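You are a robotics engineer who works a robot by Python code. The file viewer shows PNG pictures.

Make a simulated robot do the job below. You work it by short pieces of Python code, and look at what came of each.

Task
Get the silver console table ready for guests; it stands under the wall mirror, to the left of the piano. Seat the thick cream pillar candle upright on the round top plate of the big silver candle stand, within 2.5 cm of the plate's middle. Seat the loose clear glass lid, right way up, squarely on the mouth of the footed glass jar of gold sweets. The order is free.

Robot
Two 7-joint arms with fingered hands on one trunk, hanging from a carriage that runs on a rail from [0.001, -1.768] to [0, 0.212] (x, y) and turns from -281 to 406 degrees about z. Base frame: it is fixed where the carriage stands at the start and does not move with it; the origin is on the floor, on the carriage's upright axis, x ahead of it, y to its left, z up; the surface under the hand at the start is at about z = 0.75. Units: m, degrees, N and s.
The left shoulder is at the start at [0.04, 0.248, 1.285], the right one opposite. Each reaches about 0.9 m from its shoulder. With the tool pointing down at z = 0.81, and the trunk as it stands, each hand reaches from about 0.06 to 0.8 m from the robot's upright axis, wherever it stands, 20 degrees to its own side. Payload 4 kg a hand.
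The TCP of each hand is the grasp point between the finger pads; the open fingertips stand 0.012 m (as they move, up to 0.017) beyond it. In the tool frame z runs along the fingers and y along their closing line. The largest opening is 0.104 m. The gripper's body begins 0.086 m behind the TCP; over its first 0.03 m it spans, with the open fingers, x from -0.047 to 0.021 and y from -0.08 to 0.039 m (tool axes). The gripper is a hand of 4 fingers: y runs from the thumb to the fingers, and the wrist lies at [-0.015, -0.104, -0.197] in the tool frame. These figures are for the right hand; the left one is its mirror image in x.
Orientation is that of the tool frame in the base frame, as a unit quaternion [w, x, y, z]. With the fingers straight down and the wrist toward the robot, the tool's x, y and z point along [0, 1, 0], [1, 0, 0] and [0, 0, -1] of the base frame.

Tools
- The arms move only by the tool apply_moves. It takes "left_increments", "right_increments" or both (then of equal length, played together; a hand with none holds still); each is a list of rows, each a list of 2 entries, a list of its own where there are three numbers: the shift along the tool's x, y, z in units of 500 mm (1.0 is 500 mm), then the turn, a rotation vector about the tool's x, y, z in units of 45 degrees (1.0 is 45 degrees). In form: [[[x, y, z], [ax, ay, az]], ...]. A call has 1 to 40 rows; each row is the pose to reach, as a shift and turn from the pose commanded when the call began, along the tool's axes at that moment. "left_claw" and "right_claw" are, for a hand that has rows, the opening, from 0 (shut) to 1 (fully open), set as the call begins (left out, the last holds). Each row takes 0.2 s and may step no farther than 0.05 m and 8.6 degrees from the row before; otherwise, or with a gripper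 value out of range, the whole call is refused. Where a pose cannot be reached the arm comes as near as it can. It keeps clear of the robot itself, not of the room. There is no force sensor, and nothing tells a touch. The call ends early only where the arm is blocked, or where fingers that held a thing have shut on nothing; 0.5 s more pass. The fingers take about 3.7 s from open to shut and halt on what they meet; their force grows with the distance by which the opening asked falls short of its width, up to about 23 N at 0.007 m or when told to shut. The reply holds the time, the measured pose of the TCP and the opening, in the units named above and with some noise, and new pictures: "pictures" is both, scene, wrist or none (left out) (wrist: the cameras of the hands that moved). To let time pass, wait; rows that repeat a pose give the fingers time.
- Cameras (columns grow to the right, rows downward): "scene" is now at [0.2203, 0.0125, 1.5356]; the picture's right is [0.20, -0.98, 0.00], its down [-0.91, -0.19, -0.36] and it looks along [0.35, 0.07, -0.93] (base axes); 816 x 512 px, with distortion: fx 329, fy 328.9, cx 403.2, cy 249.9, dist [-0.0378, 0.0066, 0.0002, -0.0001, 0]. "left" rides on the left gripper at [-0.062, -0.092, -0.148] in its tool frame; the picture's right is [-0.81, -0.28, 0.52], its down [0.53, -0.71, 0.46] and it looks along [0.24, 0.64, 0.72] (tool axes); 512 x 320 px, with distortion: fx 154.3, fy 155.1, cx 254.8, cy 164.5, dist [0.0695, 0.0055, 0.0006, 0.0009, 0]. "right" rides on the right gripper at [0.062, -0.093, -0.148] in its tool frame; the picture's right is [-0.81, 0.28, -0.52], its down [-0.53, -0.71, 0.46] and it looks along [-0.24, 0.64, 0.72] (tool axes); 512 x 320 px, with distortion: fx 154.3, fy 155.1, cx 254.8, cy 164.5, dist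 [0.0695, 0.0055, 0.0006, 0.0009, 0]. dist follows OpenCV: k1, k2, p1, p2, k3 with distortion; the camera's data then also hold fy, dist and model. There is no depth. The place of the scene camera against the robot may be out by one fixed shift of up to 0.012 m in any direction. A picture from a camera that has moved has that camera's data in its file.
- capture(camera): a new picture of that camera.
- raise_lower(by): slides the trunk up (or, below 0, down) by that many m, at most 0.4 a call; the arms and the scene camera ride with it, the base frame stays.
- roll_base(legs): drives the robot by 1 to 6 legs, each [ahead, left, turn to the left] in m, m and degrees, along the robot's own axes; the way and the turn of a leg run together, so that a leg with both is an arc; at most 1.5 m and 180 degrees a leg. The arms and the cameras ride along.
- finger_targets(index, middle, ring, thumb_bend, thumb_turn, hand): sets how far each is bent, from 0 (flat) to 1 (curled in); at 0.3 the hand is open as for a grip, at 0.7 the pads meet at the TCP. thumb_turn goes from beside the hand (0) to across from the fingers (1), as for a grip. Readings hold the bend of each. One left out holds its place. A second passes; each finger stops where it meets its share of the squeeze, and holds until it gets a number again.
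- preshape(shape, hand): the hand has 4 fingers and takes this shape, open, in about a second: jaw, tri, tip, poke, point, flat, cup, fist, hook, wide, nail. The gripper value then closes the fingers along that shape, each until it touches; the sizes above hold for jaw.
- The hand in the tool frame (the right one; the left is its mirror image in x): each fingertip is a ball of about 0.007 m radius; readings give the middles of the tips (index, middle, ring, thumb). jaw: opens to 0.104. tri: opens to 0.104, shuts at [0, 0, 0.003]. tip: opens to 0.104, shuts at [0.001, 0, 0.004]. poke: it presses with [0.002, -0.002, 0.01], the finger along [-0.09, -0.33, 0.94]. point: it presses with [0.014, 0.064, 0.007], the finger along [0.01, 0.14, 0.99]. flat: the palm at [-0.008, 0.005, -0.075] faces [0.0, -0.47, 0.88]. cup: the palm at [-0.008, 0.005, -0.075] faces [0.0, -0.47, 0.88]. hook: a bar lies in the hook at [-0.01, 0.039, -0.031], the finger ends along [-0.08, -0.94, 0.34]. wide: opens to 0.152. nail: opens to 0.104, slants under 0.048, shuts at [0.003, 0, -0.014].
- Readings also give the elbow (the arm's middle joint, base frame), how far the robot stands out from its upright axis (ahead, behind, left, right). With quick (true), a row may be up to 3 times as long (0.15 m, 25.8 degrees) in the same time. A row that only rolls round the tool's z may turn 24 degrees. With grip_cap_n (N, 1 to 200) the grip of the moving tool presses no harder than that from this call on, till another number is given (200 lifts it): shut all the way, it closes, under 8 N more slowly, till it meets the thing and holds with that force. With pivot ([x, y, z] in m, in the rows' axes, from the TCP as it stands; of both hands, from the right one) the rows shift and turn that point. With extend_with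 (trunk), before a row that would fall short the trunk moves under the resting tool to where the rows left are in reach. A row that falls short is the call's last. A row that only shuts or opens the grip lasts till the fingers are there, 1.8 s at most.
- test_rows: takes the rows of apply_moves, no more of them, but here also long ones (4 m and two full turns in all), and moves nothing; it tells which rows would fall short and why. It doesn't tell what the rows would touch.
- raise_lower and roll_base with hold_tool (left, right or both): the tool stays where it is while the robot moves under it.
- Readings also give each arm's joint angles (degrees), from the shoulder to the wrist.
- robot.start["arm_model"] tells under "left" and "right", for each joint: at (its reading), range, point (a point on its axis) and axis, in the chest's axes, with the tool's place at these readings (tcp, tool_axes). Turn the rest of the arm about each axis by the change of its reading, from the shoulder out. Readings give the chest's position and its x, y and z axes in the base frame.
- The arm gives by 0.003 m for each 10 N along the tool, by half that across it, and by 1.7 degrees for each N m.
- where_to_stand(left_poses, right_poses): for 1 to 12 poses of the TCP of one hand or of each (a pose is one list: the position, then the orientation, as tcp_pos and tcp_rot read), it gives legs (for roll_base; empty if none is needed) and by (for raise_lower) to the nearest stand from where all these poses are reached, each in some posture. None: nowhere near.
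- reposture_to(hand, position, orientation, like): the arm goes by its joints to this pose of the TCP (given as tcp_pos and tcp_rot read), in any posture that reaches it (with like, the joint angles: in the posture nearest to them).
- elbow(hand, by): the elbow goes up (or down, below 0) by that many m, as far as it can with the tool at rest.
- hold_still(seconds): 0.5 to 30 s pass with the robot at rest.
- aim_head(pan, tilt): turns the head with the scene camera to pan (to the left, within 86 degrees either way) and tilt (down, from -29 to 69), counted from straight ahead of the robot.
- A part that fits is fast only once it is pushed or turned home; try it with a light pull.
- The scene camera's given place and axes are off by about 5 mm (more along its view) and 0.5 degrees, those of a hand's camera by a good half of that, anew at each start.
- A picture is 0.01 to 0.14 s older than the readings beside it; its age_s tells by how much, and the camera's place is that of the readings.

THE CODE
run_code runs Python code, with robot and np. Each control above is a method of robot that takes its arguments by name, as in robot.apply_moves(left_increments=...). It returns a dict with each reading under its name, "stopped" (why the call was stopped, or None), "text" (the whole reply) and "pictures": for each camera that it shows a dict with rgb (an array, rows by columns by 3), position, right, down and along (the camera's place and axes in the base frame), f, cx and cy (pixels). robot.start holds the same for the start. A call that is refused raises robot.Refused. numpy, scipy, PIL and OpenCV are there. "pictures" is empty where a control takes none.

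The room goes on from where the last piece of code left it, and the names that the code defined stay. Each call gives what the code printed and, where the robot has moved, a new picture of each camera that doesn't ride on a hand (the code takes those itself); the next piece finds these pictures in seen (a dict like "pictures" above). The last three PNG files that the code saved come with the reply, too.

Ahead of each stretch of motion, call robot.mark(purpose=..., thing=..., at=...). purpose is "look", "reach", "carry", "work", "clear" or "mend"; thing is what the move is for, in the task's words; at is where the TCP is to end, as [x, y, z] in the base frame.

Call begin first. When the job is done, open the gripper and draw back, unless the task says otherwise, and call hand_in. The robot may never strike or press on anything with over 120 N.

Request:
begin()

```text
The code runs in /workdir/runs/start0.
t: 0.0
left_tcp_pos: [0.3985, 0.445, 1.2424]
left_tcp_rot: [0.0, 0.706, 0.708, 0.0]
left_opening: 0.104
left_shape: jaw
left_bend: [0.3, 0.3, 0.3, 0.3, 0.97]
left_fingertips: [[-0.0058, 0.058, 0.0027], [0.0105, 0.0592, 0.0041], [0.0283, 0.0602, -0.0001], [0.0001, -0.0591, 0.0017]]
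left_joint angles: [8.5, 65.2, 35.3, 125.7, 74.5, -105.8, 20.3]
left_elbow: [0.0822, 0.5496, 1.1696]
right_tcp_pos: [0.5573, -0.0447, 1.2876]
right_tcp_rot: [0.0, 0.708, 0.707, 0.0]
right_opening: 0.1039
right_shape: jaw
right_bend: [0.3, 0.3, 0.3, 0.3, 0.97]
right_fingertips: [[0.0058, 0.0571, 0.0032], [-0.0102, 0.059, 0.004], [-0.0282, 0.0595, -0.0003], [-0.0005, -0.0596, 0.0023]]
right_joint angles: [80.2, 14.5, -45.9, 96.6, 43.1, -115.2, 52.6]
right_elbow: [0.3597, -0.3115, 1.2522]
trunk travel left (down, up): [-0.407, 0.356]
robot x, y, heading: [-0.0011, -0.0013, 0.1]
stands out: [0.634, 0.094, 0.626, 0.383]
chest position: [-0.0009, -0.0003, 1.2856]
chest axes: [[1.0, 0.0, 0.0], [0.0, 1.0, 0.0], [0.0, 0.0, 1.0]]
head pan, tilt: [11.7, 68.8]
at 0 s; pictures: scene
```

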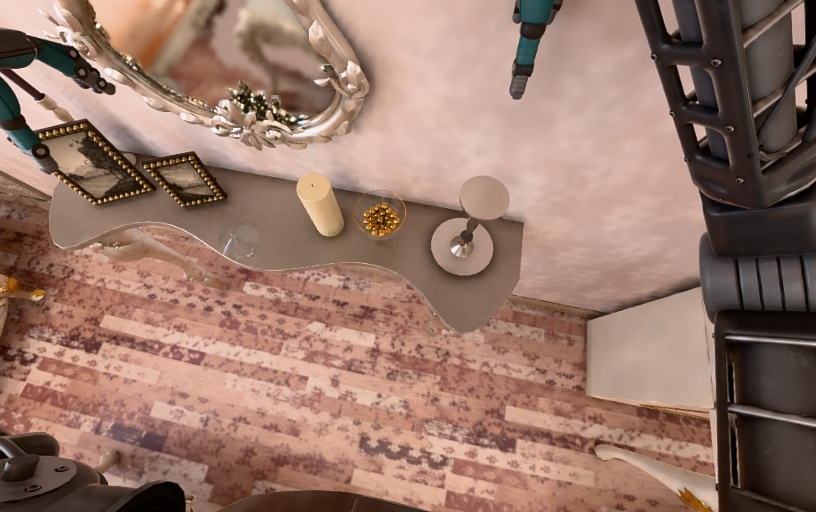

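```python
import cv2, json
from PIL import Image
s=robot.start
print(s.keys())
for k,v in s['pictures'].items():
    print(k,{a:(b if a!='rgb' else b.shape) for a,b in v.items()})
print(s['arm_model'])
p=robot.capture(camera='scene')
print(p.keys())
print(p['text'])
P0=p['pictures']['scene']
im=Image.fromarray(P0['rgb']).crop((190,140,550,350)).resize((1440,840),Image.LANCZOS); im.save('a.png')
L0=robot.capture(camera='left')['pictures']['left'];R0=robot.capture(camera='right')['pictures']['right']
Image.fromarray(L0['rgb']).resize((1280,800),Image.LANCZOS).save('b.png')
Image.fromarray(R0['rgb']).resize((1280,800),Image.LANCZOS).save('c.png')
```

```text
dict_keys(['stopped', 'text', 't', 'left_tcp_pos', 'left_tcp_rot', 'left_opening', 'left_shape', 'left_bend', 'left_fingertips', 'left_joint angles', 'left_elbow', 'right_tcp_pos', 'right_tcp_rot', 'right_opening', 'right_shape', 'right_bend', 'right_fingertips', 'right_joint angles', 'right_elbow', 'trunk travel left (down, up)', 'robot x, y, heading', 'stands out', 'chest position', 'chest axes', 'head pan, tilt', 'pictures', 'arm_model'])
scene {'position': array([0.2203, 0.0125, 1.5356]), 'right': array([ 0.2034, -0.9791,  0.    ]), 'down': array([-0.9126, -0.1896, -0.3624]), 'along': array([ 0.3548,  0.0737, -0.932 ]), 'f': 329.0, 'cx': 403.2, 'cy': 249.9, 'fy': 328.9, 'dist': array([-0.0378,  0.0066,  0.0002, -0.0001,  0.    ]), 'model': 'radial', 'age_s': 0.036, 'rgb': (512, 816, 3)}
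right {'position': array([0.465 , 0.0167, 1.4361]), 'right': array([ 0.2742, -0.8112,  0.5165]), 'down': array([-0.7135, -0.5317, -0.4564]), 'along': array([ 0.6448, -0.2433, -0.7246]), 'f': 154.3, 'cx': 254.8, 'cy': 164.5, 'fy': 155.1, 'dist': array([0.0695, 0.0055, 0.0006, 0.0009, 0.    ]), 'model': 'radial', 'age_s': 0.021, 'rgb': (320, 512, 3)}
left {'position': array([0.3041, 0.3834, 1.3901]), 'right': array([-0.2757, -0.8107, -0.5165]), 'down': array([-0.7135,  0.5326, -0.4552]), 'along': array([ 0.6442,  0.2431, -0.7252]), 'f': 154.3, 'cx': 254.8, 'cy': 164.5, 'fy': 155.1, 'dist': array([0.0695, 0.0055, 0.0006, 0.0009, 0.    ]), 'model': 'radial', 'age_s': 0.026, 'rgb': (320, 512, 3)}
{'left': {'at': [8.51, 65.24, 35.28, 125.74, 74.51, -105.85, 20.32], 'range': [[-66.0, 170.0], [-23.0, 147.0], [-147.0, 147.0], [2.0, 144.0], [-164.0, 164.0], [-115.0, 115.0], [-172.0, 172.0]], 'point': [[0.04, 0.1765, 0.0], [0.04, 0.2483, 0.0], [0.046, 0.3367, -0.0403], [0.0825, 0.5504, -0.1147], [0.1598, 0.5398, -0.0279], [0.2927, 0.4599, 0.154], [0.3258, 0.4599, 0.11]], 'axis': [[0.0, -1.0, 0.0], [0.989, 0.0, 0.148], [-0.062, -0.9081, 0.4142], [0.6809, -0.3419, -0.6477], [-0.5561, 0.3341, -0.761], [-0.2774, -0.9377, -0.209], [-0.6018, 0.0, 0.7987]], 'slides': [False, False, False, False, False, False, False], 'tcp': [0.3971, 0.4449, -0.0433], 'tool_axes': [[0.0, 1.0, 0.0], [1.0, 0.0, 0.0], [0.0, 0.0, -1.0]]}, 'right': {'at': [80.22, 14.47, -45.87, 96.62, 43.07, -115.17, 52.58], 'range': [[-66.0, 170.0], [-23.0, 147.0], [-147.0, 147.0], [2.0, 144.0], [-164.0, 164.0], [-115.0, 115.0], [-172.0, 172.0]], 'point': [[0.04, -0.1765, 0.0], [0.04, -0.2483, 0.0], [0.1329, -0.2726, -0.016], [0.3587, -0.308, -0.0332], [0.4095, -0.2322, 0.0395], [0.4532, -0.0603, 0.1997], [0.4863, -0.0603, 0.1558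]], 'axis': [[0.0, -1.0, 0.0], [-0.1699, 0.0, -0.9855], [0.9542, -0.2498, -0.1645], [-0.0495, -0.6742, 0.7369], [0.183, 0.7192, 0.6702], [0.6344, -0.6072, 0.4783], [0.6019, -0.0002, -0.7986]], 'slides': [False, False, False, False, False, False, False], 'tcp': [0.5577, -0.0454, 0.0025], 'tool_axes': [[-0.0003, 1.0, -0.0005], [1.0, 0.0003, 0.0001], [0.0001, -0.0005, -1.0]]}}
dict_keys(['stopped', 'text', 'taken', 'pictures'])
taken
at 0 s; pictures: a.png, b.png, c.png
```

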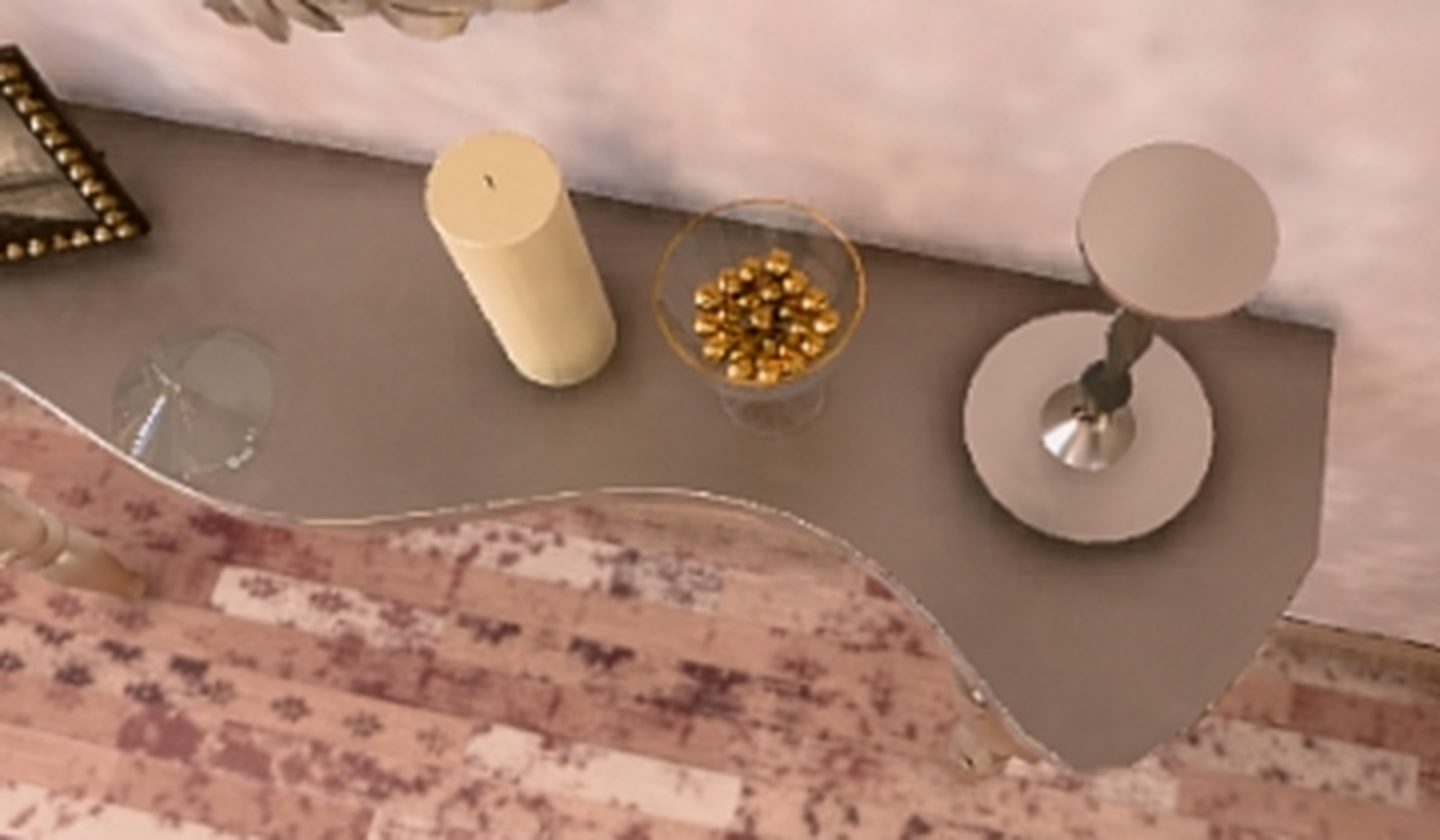

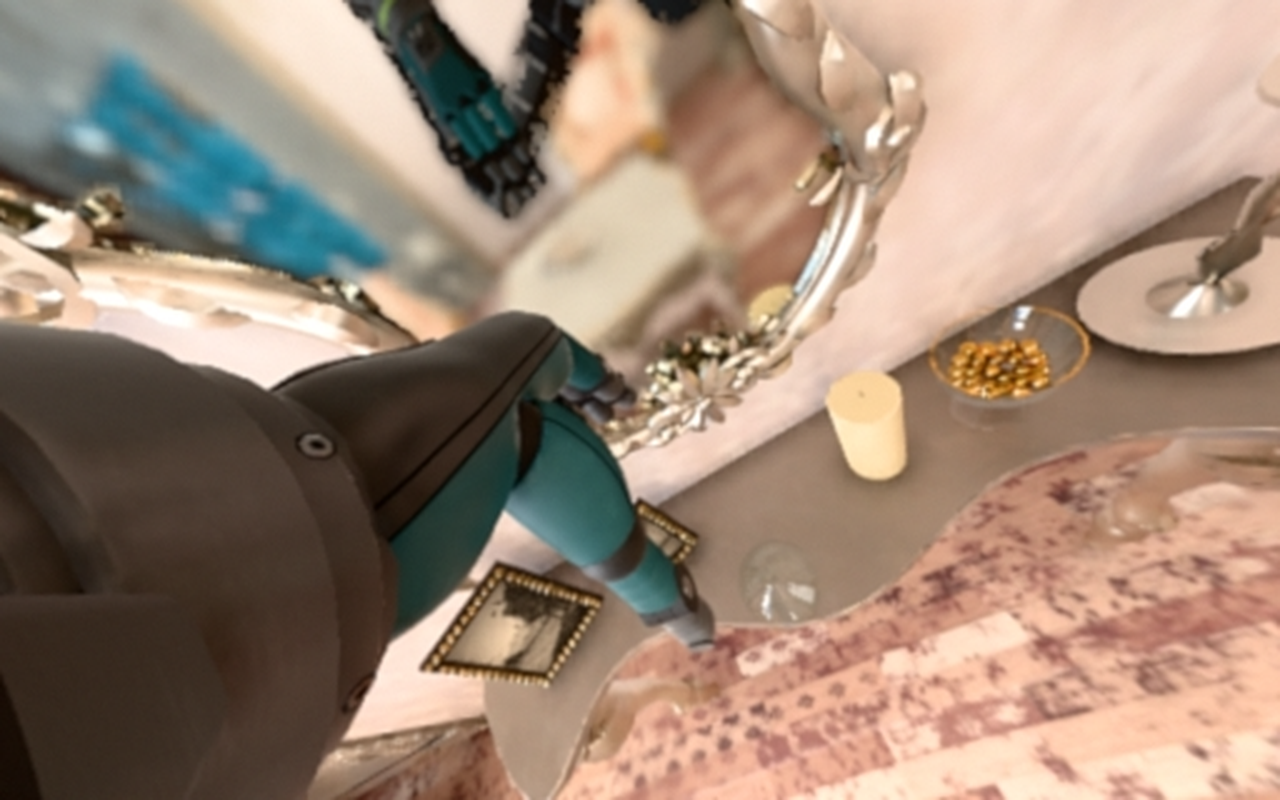

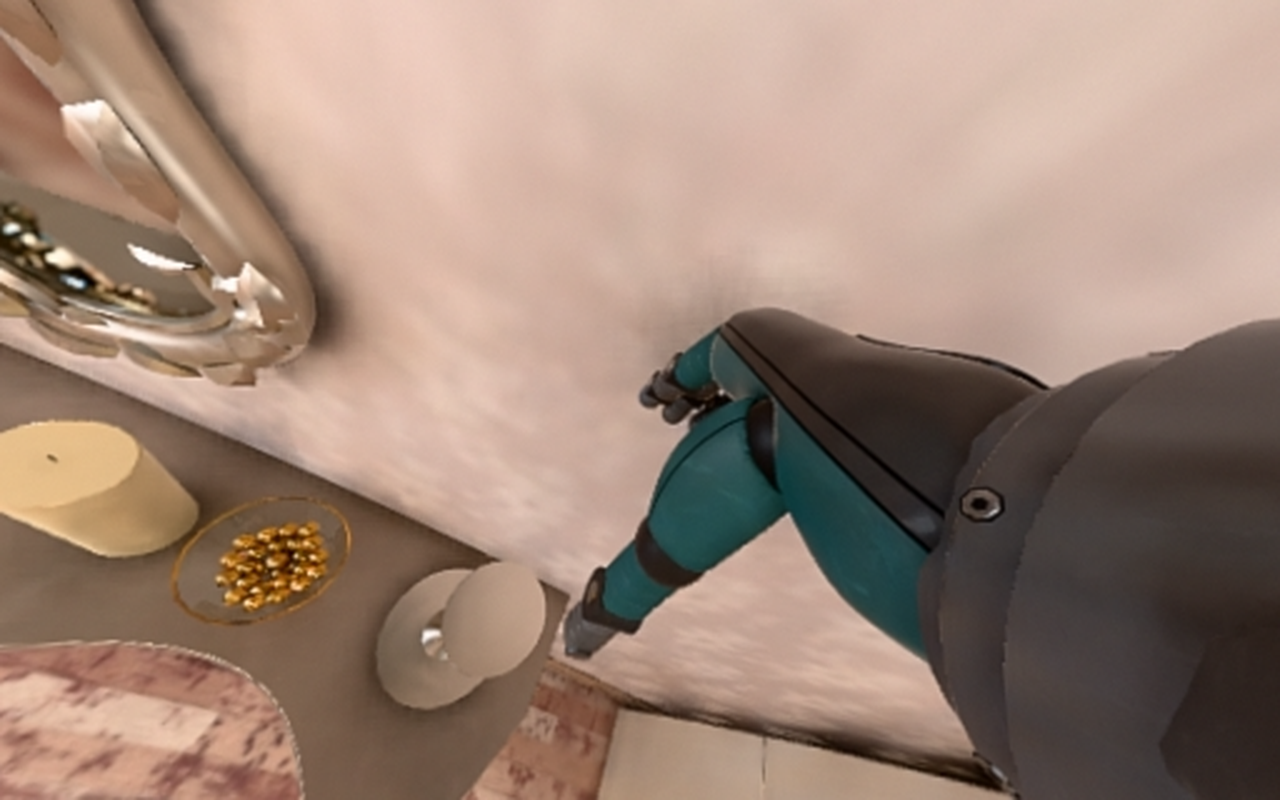

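```python
from scipy.spatial.transform import Rotation as Rot
from scipy.optimize import least_squares
def KD(c):
    return np.array([[c['f'],0,c['cx']],[0,c.get('fy',c['f']),c['cy']],[0,0,1.]]), np.array(c['dist'],float)
def RM(c):
    M=np.array([c['right'],c['down'],c['along']],float)
    u,_,vt=np.linalg.svd(M); return u@vt
def ray(c,uv):
    K,D=KD(c)
    n=cv2.undistortPointsIter(np.array(uv,float).reshape(-1,1,2),K,D,None,None,(3,100,1e-9)).reshape(-1,2)
    d=np.c_[n,np.ones(len(n))]@RM(c)
    d/=np.linalg.norm(d,axis=1)[:,None]
    return d[0] if np.ndim(uv)==1 else d
def proj(c,X):
    K,D=KD(c)
    Y=(np.array(X,float).reshape(-1,3)-c['position'])@RM(c).T
    uv=cv2.projectPoints(Y,np.zeros(3),np.zeros(3),K,D)[0].reshape(-1,2)
    return uv[0] if np.ndim(X)==1 else uv
def onz(c,uv,z):
    d=ray(c,uv); o=np.array(c['position'])
    return o+d*((z-o[2])/d[...,2])[...,None] if np.ndim(uv)>1 else o+d*(z-o[2])/d[2]
def tri(obs):
    A=np.zeros((3,3));b=np.zeros(3)
    for c,uv in obs:
        d=ray(c,uv);M=np.eye(3)-np.outer(d,d);A+=M;b+=M@c['position']
    X=np.linalg.solve(A,b)
    return X,[np.round(proj(c,X)-uv,1) for c,uv in obs]
def cap(cam,n=6):
    ps=[robot.capture(camera=cam)['pictures'][cam] for _ in range(n)]
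    c=dict(ps[-1]); c['rgb']=np.mean([p['rgb'].astype(float) for p in ps],0).round().astype(np.uint8)
    for k in ['position','right','down','along']: c[k]=np.mean([p[k] for p in ps],0)
    return c
def crop(c,box,sc,name=None,curves=(),pts=(),gain=None,grid=10):
    x0,y0,x1,y1=box
    im=c['rgb'][y0:y1,x0:x1].astype(np.float32)
    if gain:
        m=np.median(im,axis=(0,1)); im=np.clip((im-m)*gain+128,0,255)
    im=np.clip(cv2.resize(im,None,fx=sc,fy=sc,interpolation=cv2.INTER_CUBIC),0,255).astype(np.uint8)
    f=lambda uv:(np.array(uv)-[x0,y0]+.5)*sc-.5
    if grid:
        for x in range((x0//grid+1)*grid,x1,grid):
            u=int(f([x,0])[0]); cv2.line(im,(u,0),(u,8),(0,255,255),1); cv2.putText(im,str(x),(u-12,22),0,.4,(0,255,255),1)
        for y in range((y0//grid+1)*grid,y1,grid):
            v=int(f([0,y])[1]); cv2.line(im,(0,v),(8,v),(0,255,255),1); cv2.putText(im,str(y),(10,v+4),0,.4,(0,255,255),1)
    for cu in curves:
        uv=f(proj(c,cu))
        for q in uv: cv2.circle(im,tuple(int(round(a)) for a in q),1,(0,255,0),-1)
    for q in pts:
        q=f(proj(c,q) if len(q)==3 else q); cv2.drawMarker(im,tuple(int(round(a)) for a in q),(255,0,0),0,10,1)
    if name: Image.fromarray(im).save(name)
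    return im
def circ(x,y,z,r,n=60):
    t=np.linspace(0,2*np.pi,n,endpoint=False); return np.c_[x+r*np.cos(t),y+r*np.sin(t),np.full(n,z)]
S0=cap('scene',10);L0=cap('left',10);R0=cap('right',10)
crop(S0,(205,205,275,275),14,'a.png',gain=3)
crop(L0,(280,200,350,265),14,'b.png',gain=3)
crop(S0,(285,160,425,255),10,'c.png')
print(tri([(S0,(312.2,185.8)),(L0,(345,158)),(R0,(21,183.5))]))
```

```text
(array([0.53578529, 0.27467845, 0.95088021]), [array([-2.3,  3.2]), array([-0.2, -1.8]), array([ 3.2, -1.1])])
at 0 s; pictures: a.png, b.png, c.png
```

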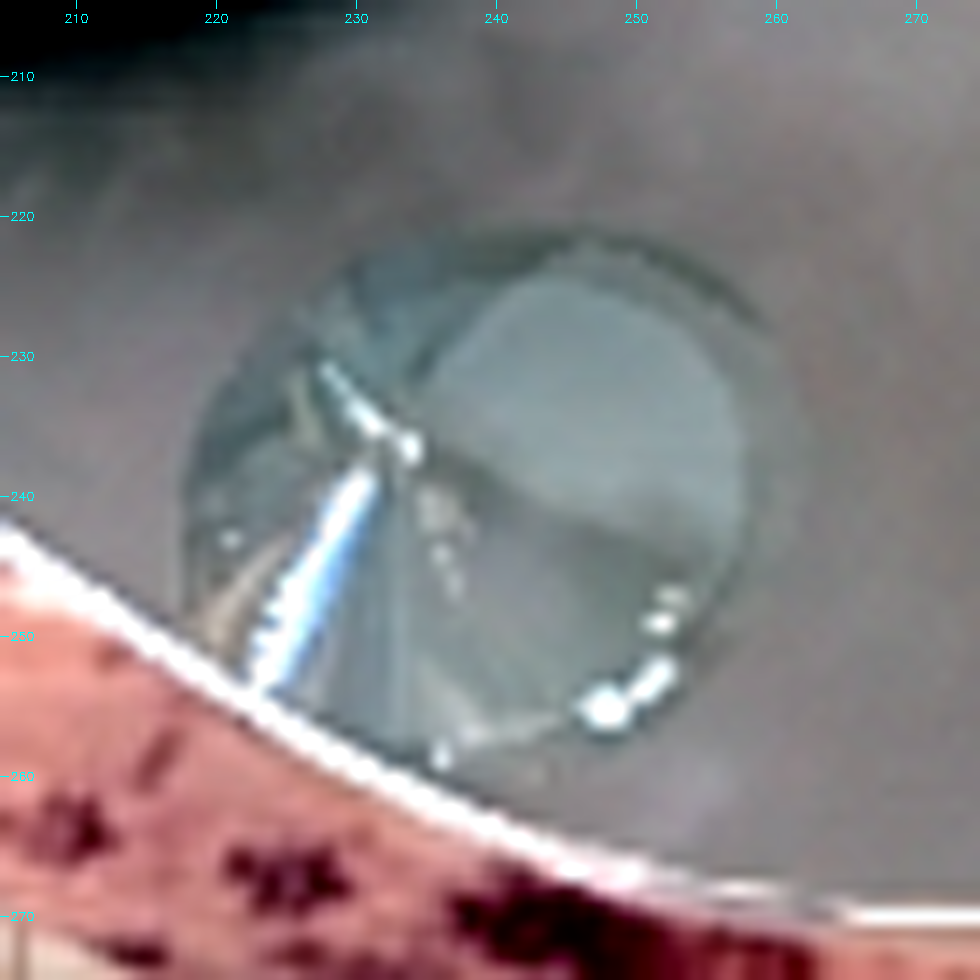

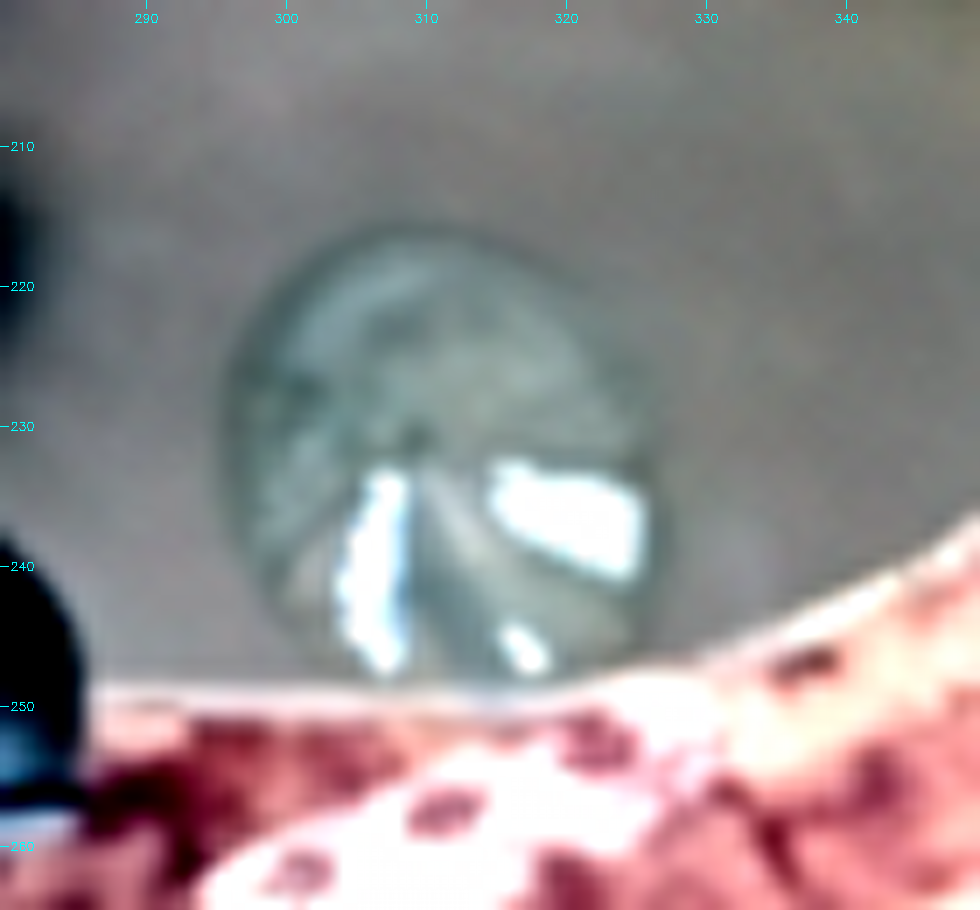

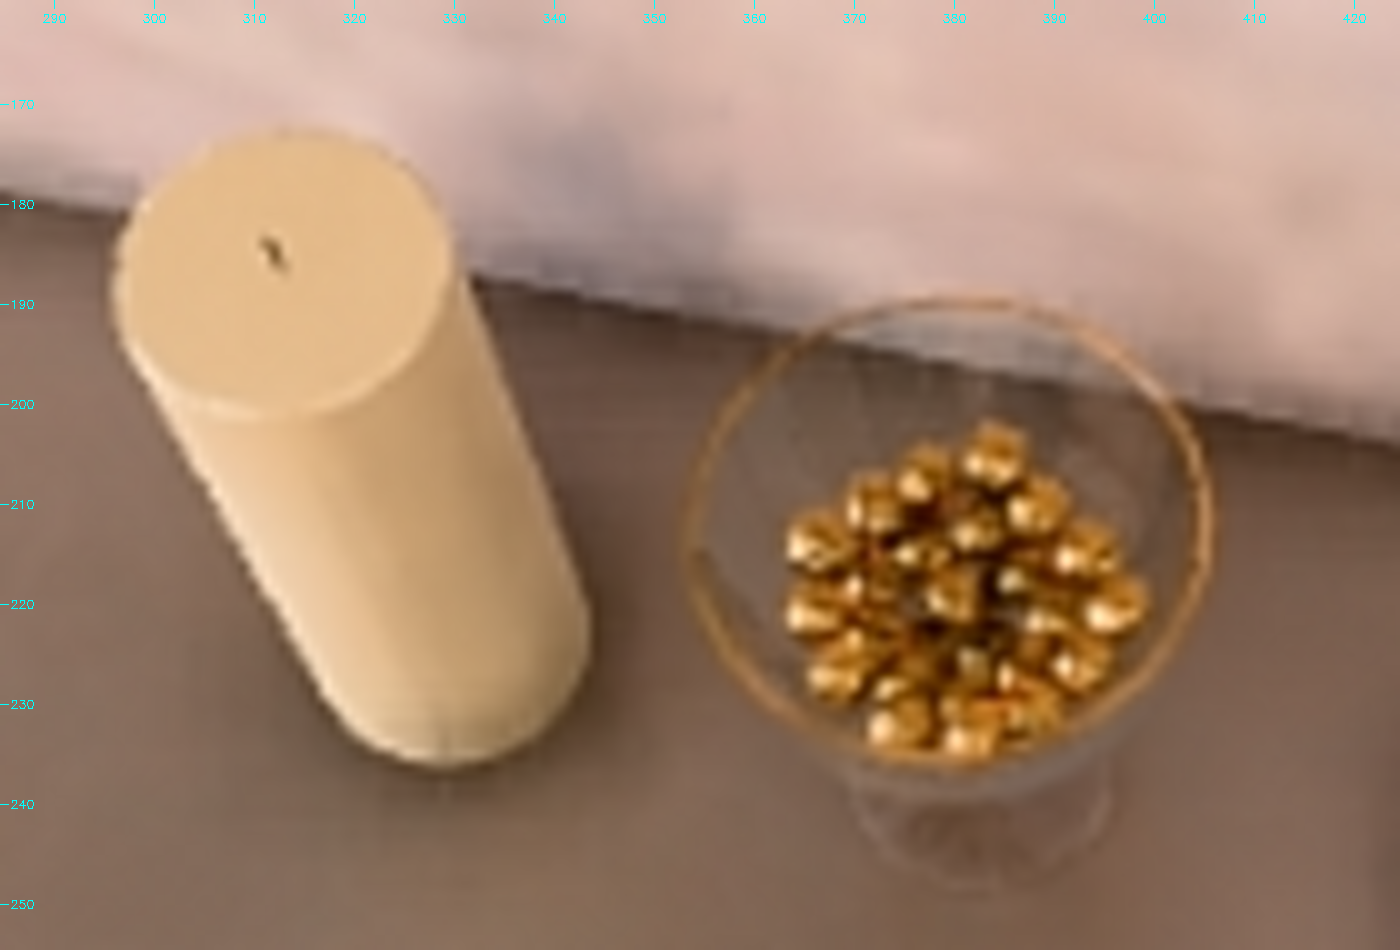

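```python
crop(L0,(320,105,450,200),11,'a.png')
crop(R0,(0,160,150,260),10,'b.png')
crop(R0,(140,210,240,295),12,'c.png')
```

```text
at 0 s; pictures: a.png, b.png, c.png
```

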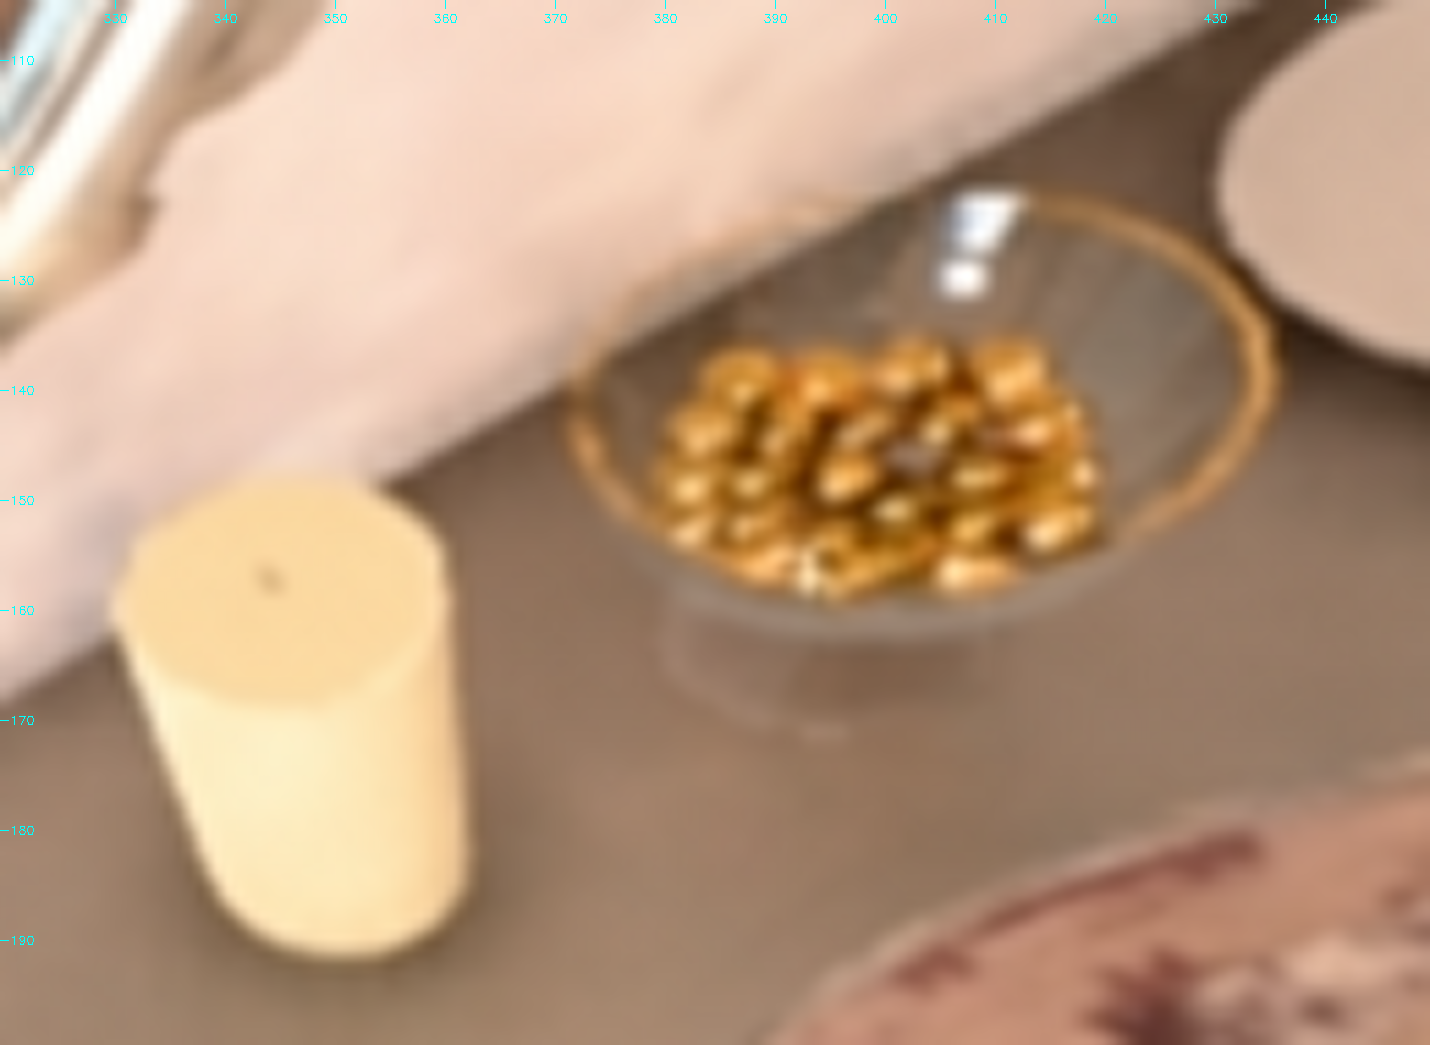

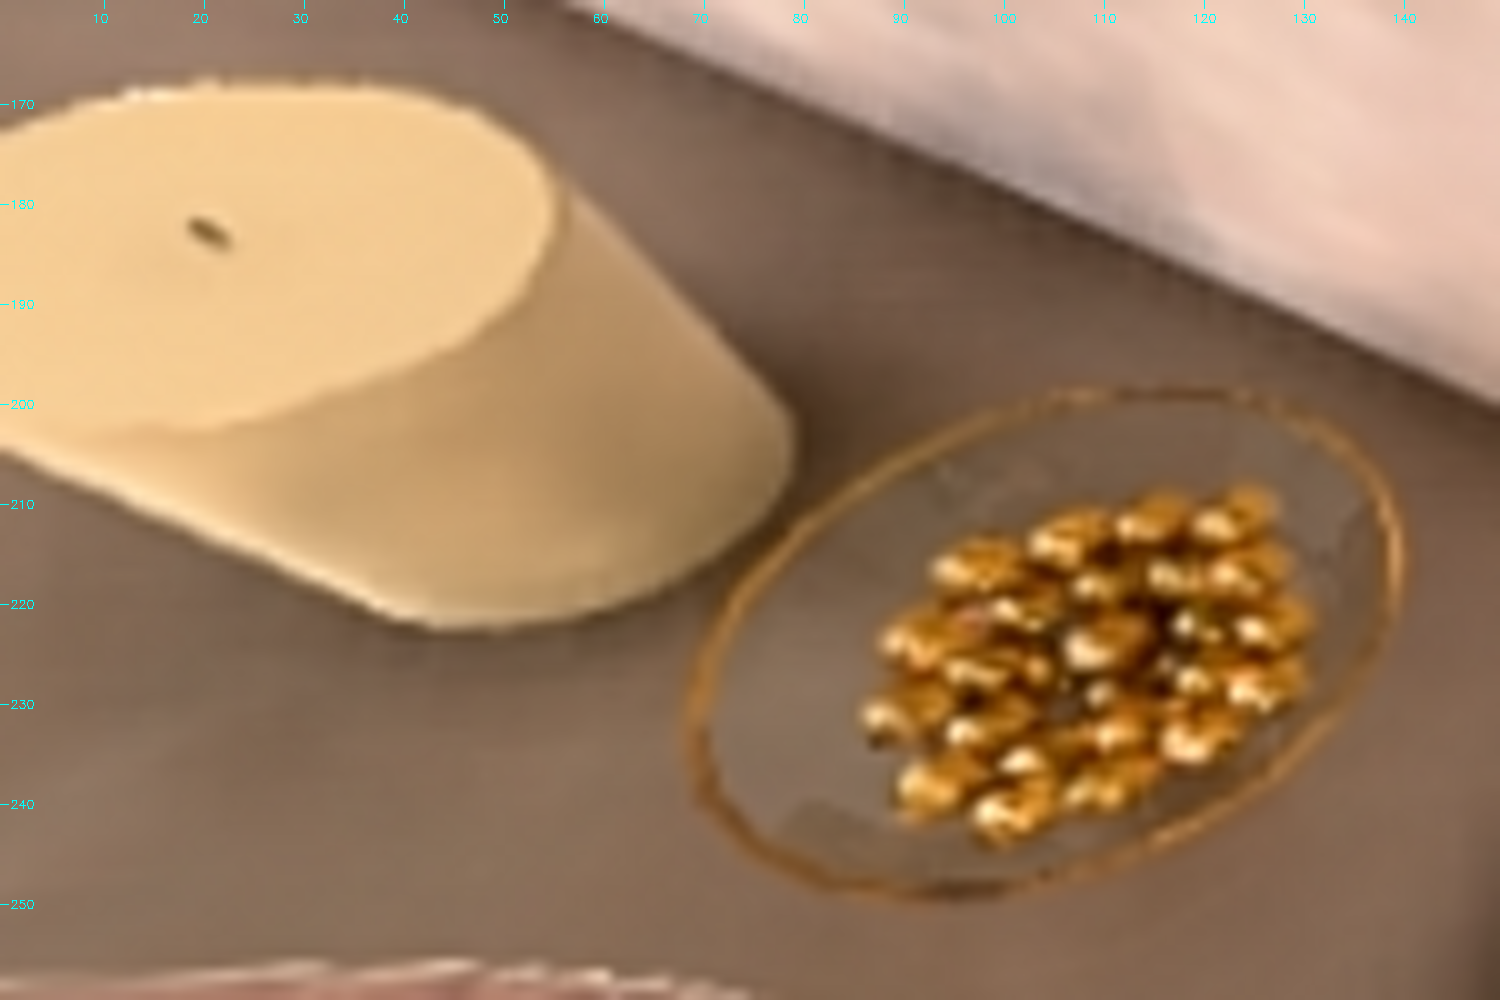

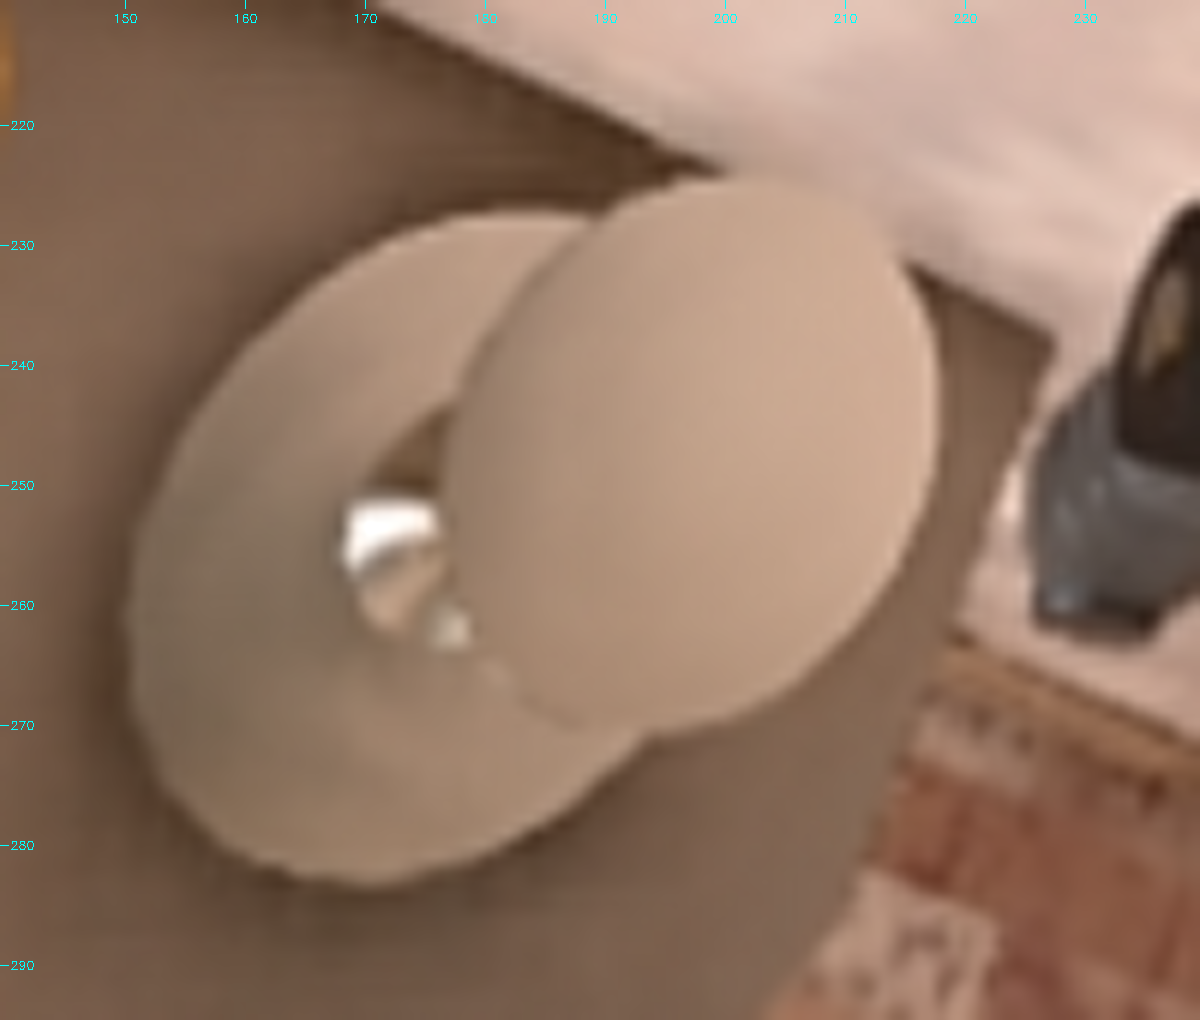

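```python
crop(L0,(412,10,512,155),8,'a.png')
crop(S0,(420,165,535,285),9,'b.png')
```

```text
at 0 s; pictures: a.png, b.png
```

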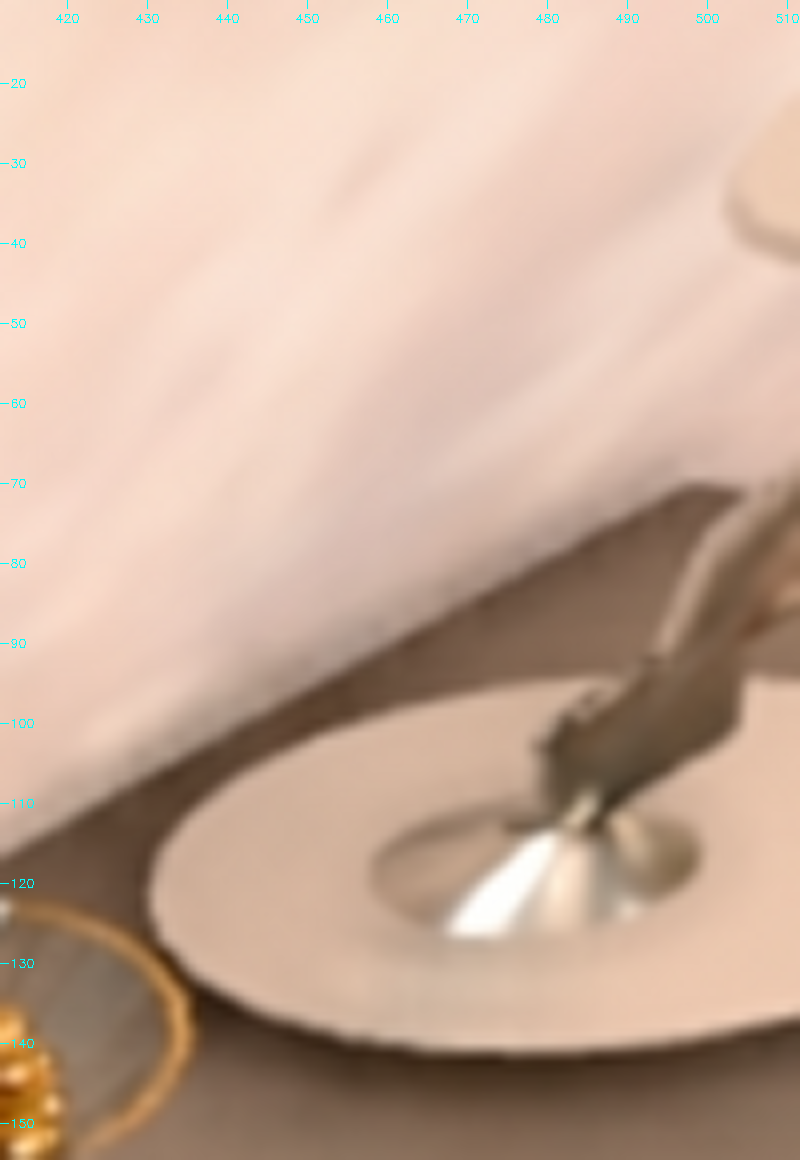

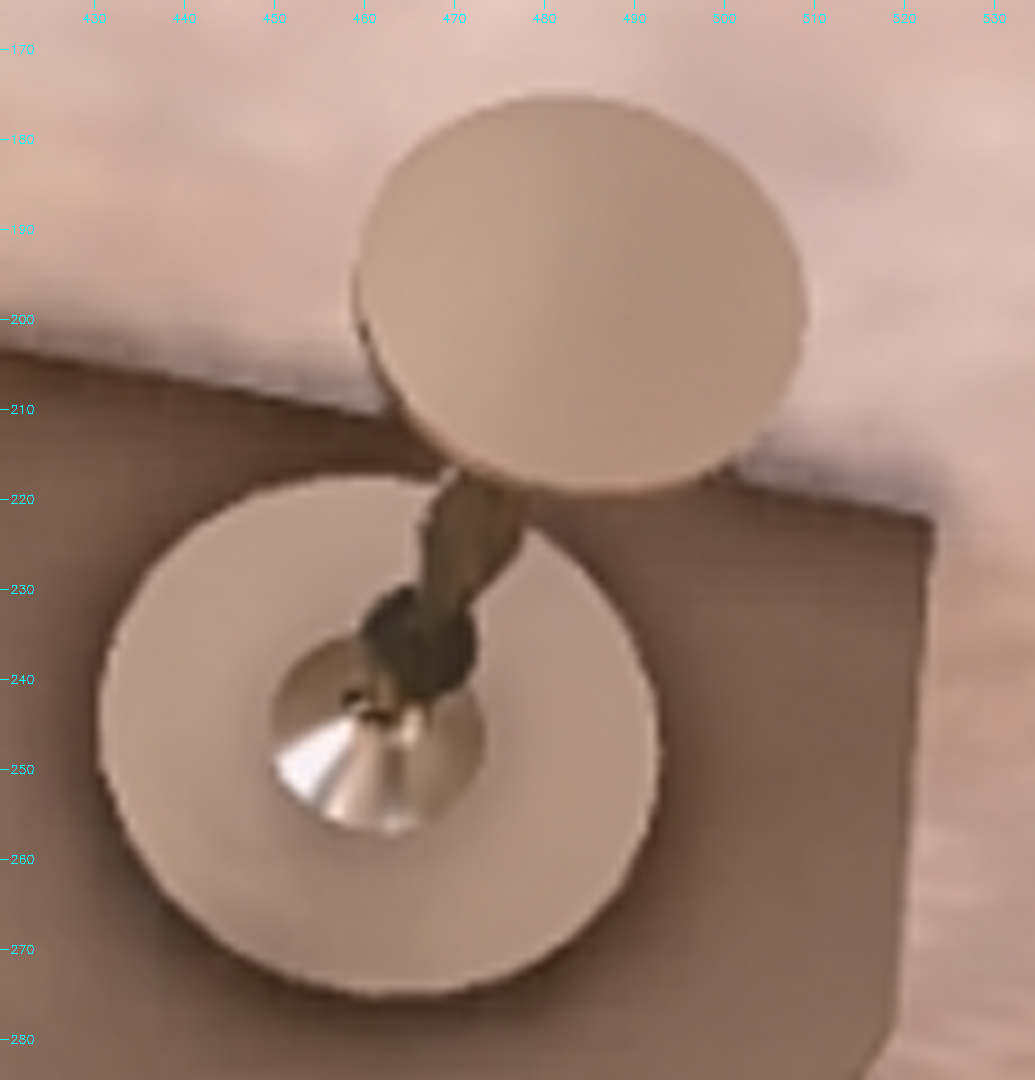

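```python
def U(box,sc,pts): return (np.array(pts,float)+.5)/sc-.5+np.array(box[:2])
views={'S0':('scene',S0),'L0':('left',L0),'R0':('right',R0)}
CO=[] # circle obs (view,name,uv)
PO=[]
b=(285,160);sc=10
CO+=[('S0','ctop',U(b,sc,[(115,285),(150,195),(220,143),(300,128),(380,148),(435,200),(452,260),(420,340),(350,395),(260,415),(180,395),(130,345)]))]
CO+=[('S0','cbot',U(b,sc,[(345,725),(390,755),(450,768),(520,748),(570,700),(592,635)]))]
CO+=[('S0','rim',U(b,sc,[(690,540),(720,435),(790,355),(880,310),(970,298),(1080,325),(1160,390),(1207,500),(1185,615),(1110,705),(1030,748),(930,763),(830,740),(735,668)]))]
PO+=[('S0','wick',U(b,sc,(274,252)))]
b=(420,165);sc=9
CO+=[('S0','plate',U(b,sc,[(359,275),(385,185),(460,118),(560,94),(670,118),(760,185),(808,300),(785,400),(700,470),(600,490),(490,465),(405,395)]))]
CO+=[('S0','base',U(b,sc,[(98,720),(130,600),(220,510),(350,474),(560,548),(630,630),(661,750),(630,870),(540,960),(410,995),(270,965),(150,870)]))]
PO+=[('S0','corner',U(b,sc,(934,521)))]
b=(320,105);sc=11
CO+=[('L0','ctop',U(b,sc,[(115,610),(140,545),(210,495),(300,473),(390,492),(445,560),(430,640),(360,690),(280,705),(190,690)]))]
CO+=[('L0','cbot',U(b,sc,[(225,910),(275,948),(345,961),(415,943),(462,895)]))]
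CO+=[('L0','rim',U(b,sc,[(578,415),(620,320),(700,260),(820,212),(1080,210),(1180,250),(1245,315),(1262,375),(1220,470),(1130,535),(750,570),(650,520),(600,465)]))]
PO+=[('L0','wick',U(b,sc,(270,579)))]
b=(412,10);sc=8
CO+=[('L0','base',U(b,sc,[(149,895),(190,810),(280,745),(400,700),(520,679),(780,678),(190,975),(300,1028),(450,1052),(600,1050),(760,1025)]))]
CO+=[('L0','plate',U(b,sc,[(728,195),(750,145),(790,102),(750,228),(790,243)]))]
PO+=[('L0','corner',U(b,sc,(692,482)))]
b=(0,160);sc=10
CO+=[('R0','ctop',U(b,sc,[(10,130),(130,96),(280,83),(420,93),(510,135),(556,205),(520,290),(420,365),(280,415),(150,432),(30,425)]))]
CO+=[('R0','cbot',U(b,sc,[(410,622),(490,630),(590,615),(690,572),(765,510),(795,440)]))]
CO+=[('R0','rim',U(b,sc,[(695,730),(730,610),(820,510),(950,432),(1080,396),(1220,395),(1330,435),(1385,505),(1397,580),(1355,695),(1270,780),(1150,850),(1000,888),(860,888),(760,850),(705,785)]))]
PO+=[('R0','wick',U(b,sc,(208,233)))]
b=(140,210);sc=12
CO+=[('R0','plate',U(b,sc,[(440,500),(470,360),(540,262),(640,195),(750,176),(850,210),(920,300),(941,410),(910,550),(830,660),(720,727),(600,732),(500,665)]))]
CO+=[('R0','base',U(b,sc,[(540,210),(420,225),(300,295),(190,420),(135,560),(132,690),(180,800),(270,868),(380,886),(500,852),(600,783)]))]
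PO+=[('R0','corner',U(b,sc,(1057,339)))]
def corr(c,e):
    c=dict(c);M=RM(c); c['position']=np.array(c['position'])+e[:3]@M
    M=Rot.from_rotvec(e[3:]).as_matrix().T@M
    c['right'],c['down'],c['along']=M; return c
G=dict(cx=.535,cy=.275,ct=.945,cr=.035,tz=.75,jx=.55,jy=.13,jz=.88,jr=.058,sx=.52,sy=-.07,sz=1.0,sr=.045,bx=.52,by=-.07,bz=.77,br=.08,wz=.95,kx=.65,ky=-.22)
def circles(g):
    d=dict(ctop=(g['cx'],g['cy'],g['ct'],g['cr']),cbot=(g['cx'],g['cy'],g['tz'],g['cr']),rim=(g['jx'],g['jy'],g['jz'],g['jr']),plate=(g['sx'],g['sy'],g['sz'],g['sr']),base=(g['sx'],g['sy'],g['bz'],g['br']))
    if 'lx' in g: d['lid']=(g['lx'],g['ly'],g['lz'],g['lr'])
    return d
def points(g): return dict(wick=(g['cx'],g['cy'],g['wz']),corner=(g['kx'],g['ky'],g['tz']))
def cres(c,C,uv):
    X=onz(c,uv,C[2]); d=X[:,:2]-C[:2]; a=np.arctan2(d[:,1],d[:,0])
    f=lambda a:proj(c,np.c_[C[0]+C[3]*np.cos(a),C[1]+C[3]*np.sin(a),np.full(len(a),C[2])])
    p=f(a);t=f(a+.01)-p;t/=np.linalg.norm(t,axis=1)[:,None]
    return (uv-p)[:,0]*t[:,1]-(uv-p)[:,1]*t[:,0]
cams=['scene','left','right']
def bundle(G,verbose=True):
    keys=[k for k in G if k not in('bx','by')]
    sig=np.r_[[.008]*3,[np.radians(.5)]*3,([.003]*3+[np.radians(.3)]*3)*2]
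    def un(x): return dict(zip(keys,x)),{k:x[len(keys)+6*i:len(keys)+6*i+6] for i,k in enumerate(cams)}
    def F(x,rep=False):
        g,E=un(x);V={k:corr(c,E[n]) for k,(n,c) in views.items()};C=circles(g);Pn=points(g);r=[]
        for v,n,uv in CO:
            q=cres(V[v],np.array(C[n]),uv); r.append(q/.6)
            if rep: print(v,n,np.round(np.sqrt(np.mean(q**2)),2),end='; ')
        for v,n,uv in PO:
            q=proj(V[v],np.array(Pn[n]))-uv; r.append(q/.4)
            if rep: print(v,n,np.round(q,2),end='; ')
        r.append(x[len(keys):]/sig)
        return np.concatenate(r)
    o=least_squares(F,np.r_[[G[k] for k in keys],np.zeros(18)],x_scale=.01)
    sd=np.sqrt(np.diag(np.linalg.pinv(o.jac.T@o.jac)))
    g,E=un(o.x)
    if verbose:
        F(o.x,True);print()
        print({k:(round(g[k],4),round(s_,4)) for k,s_ in zip(keys,sd)})
        for k in E: print(k,np.round(E[k][:3],4),np.round(np.degrees(E[k][3:]),2))
    return g,E
np.set_printoptions(suppress=True,precision=4,legacy='1.25')
CO+=[('S0','lid',U((205,205),14,[(182,520),(215,410),(300,310),(420,245),(560,232),(680,290),(745,420),(735,570),(660,690),(540,755),(420,772),(200,640)]))]
CO+=[('L0','lid',U((280,200),14,[(220,430),(255,315),(330,245),(420,222),(520,250),(610,330),(665,450),(665,580),(610,670),(490,712),(340,665),(255,560)]))]
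G.update(lx=.42,ly=.47,lz=.76,lr=.055)
G,E=bundle(G)
```

```text
S0 ctop 0.11; S0 cbot 0.19; S0 rim 0.24; S0 plate 0.18; S0 base 0.26; L0 ctop 0.36; L0 cbot 0.45; L0 rim 0.33; L0 base 0.49; L0 plate 0.27; R0 ctop 0.34; R0 cbot 0.25; R0 rim 0.3; R0 plate 0.32; R0 base 0.18; S0 lid 0.55; L0 lid 0.43; S0 wick [0.06 0.11]; S0 corner [-0.19 -0.15]; L0 wick [ 0.11 -0.2 ]; L0 corner [0.08 0.22]; R0 wick [-0.14  0.19]; R0 corner [0.46 0.12]; 
{'cx': (0.5333, 0.0029), 'cy': (0.2735, 0.0025), 'ct': (0.9421, 0.0059), 'cr': (0.035, 0.0004), 'tz': (0.7598, 0.0084), 'jx': (0.5283, 0.0028), 'jy': (0.1318, 0.0024), 'jz': (0.8927, 0.0065), 'jr': (0.0566, 0.0007), 'sx': (0.5346, 0.0029), 'sy': (-0.0688, 0.0037), 'sz': (1.0192, 0.0052), 'sr': (0.0455, 0.0006), 'bz': (0.7846, 0.0079), 'br': (0.0776, 0.0009), 'wz': (0.9484, 0.0059), 'kx': (0.6432, 0.0042), 'ky': (-0.221, 0.0055), 'lx': (0.4357, 0.0028), 'ly': (0.4817, 0.0044), 'lz': (0.7793, 0.0087), 'lr': (0.0531, 0.0008)}
scene [-0.0062  0.0116 -0.0042] [-0.08  0.34 -0.1 ]
left [ 0.0005 -0.0011 -0.0006] [-0.1   0.36  0.11]
right [-0.0004 -0.0012  0.0013] [-0.05  0.25 -0.48]
at 0 s; pictures: none, as the robot has not moved
```

```python
Sc,Lc,Rc=corr(S0,E['scene']),corr(L0,E['left']),corr(R0,E['right'])
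crop(Sc,(190,20,390,170),7,'a.png')
crop(Lc,(235,10,385,195),6,'b.png')
crop(Rc,(0,20,150,170),7,'c.png')
```

```text
at 0 s; pictures: a.png, b.png, c.png
```

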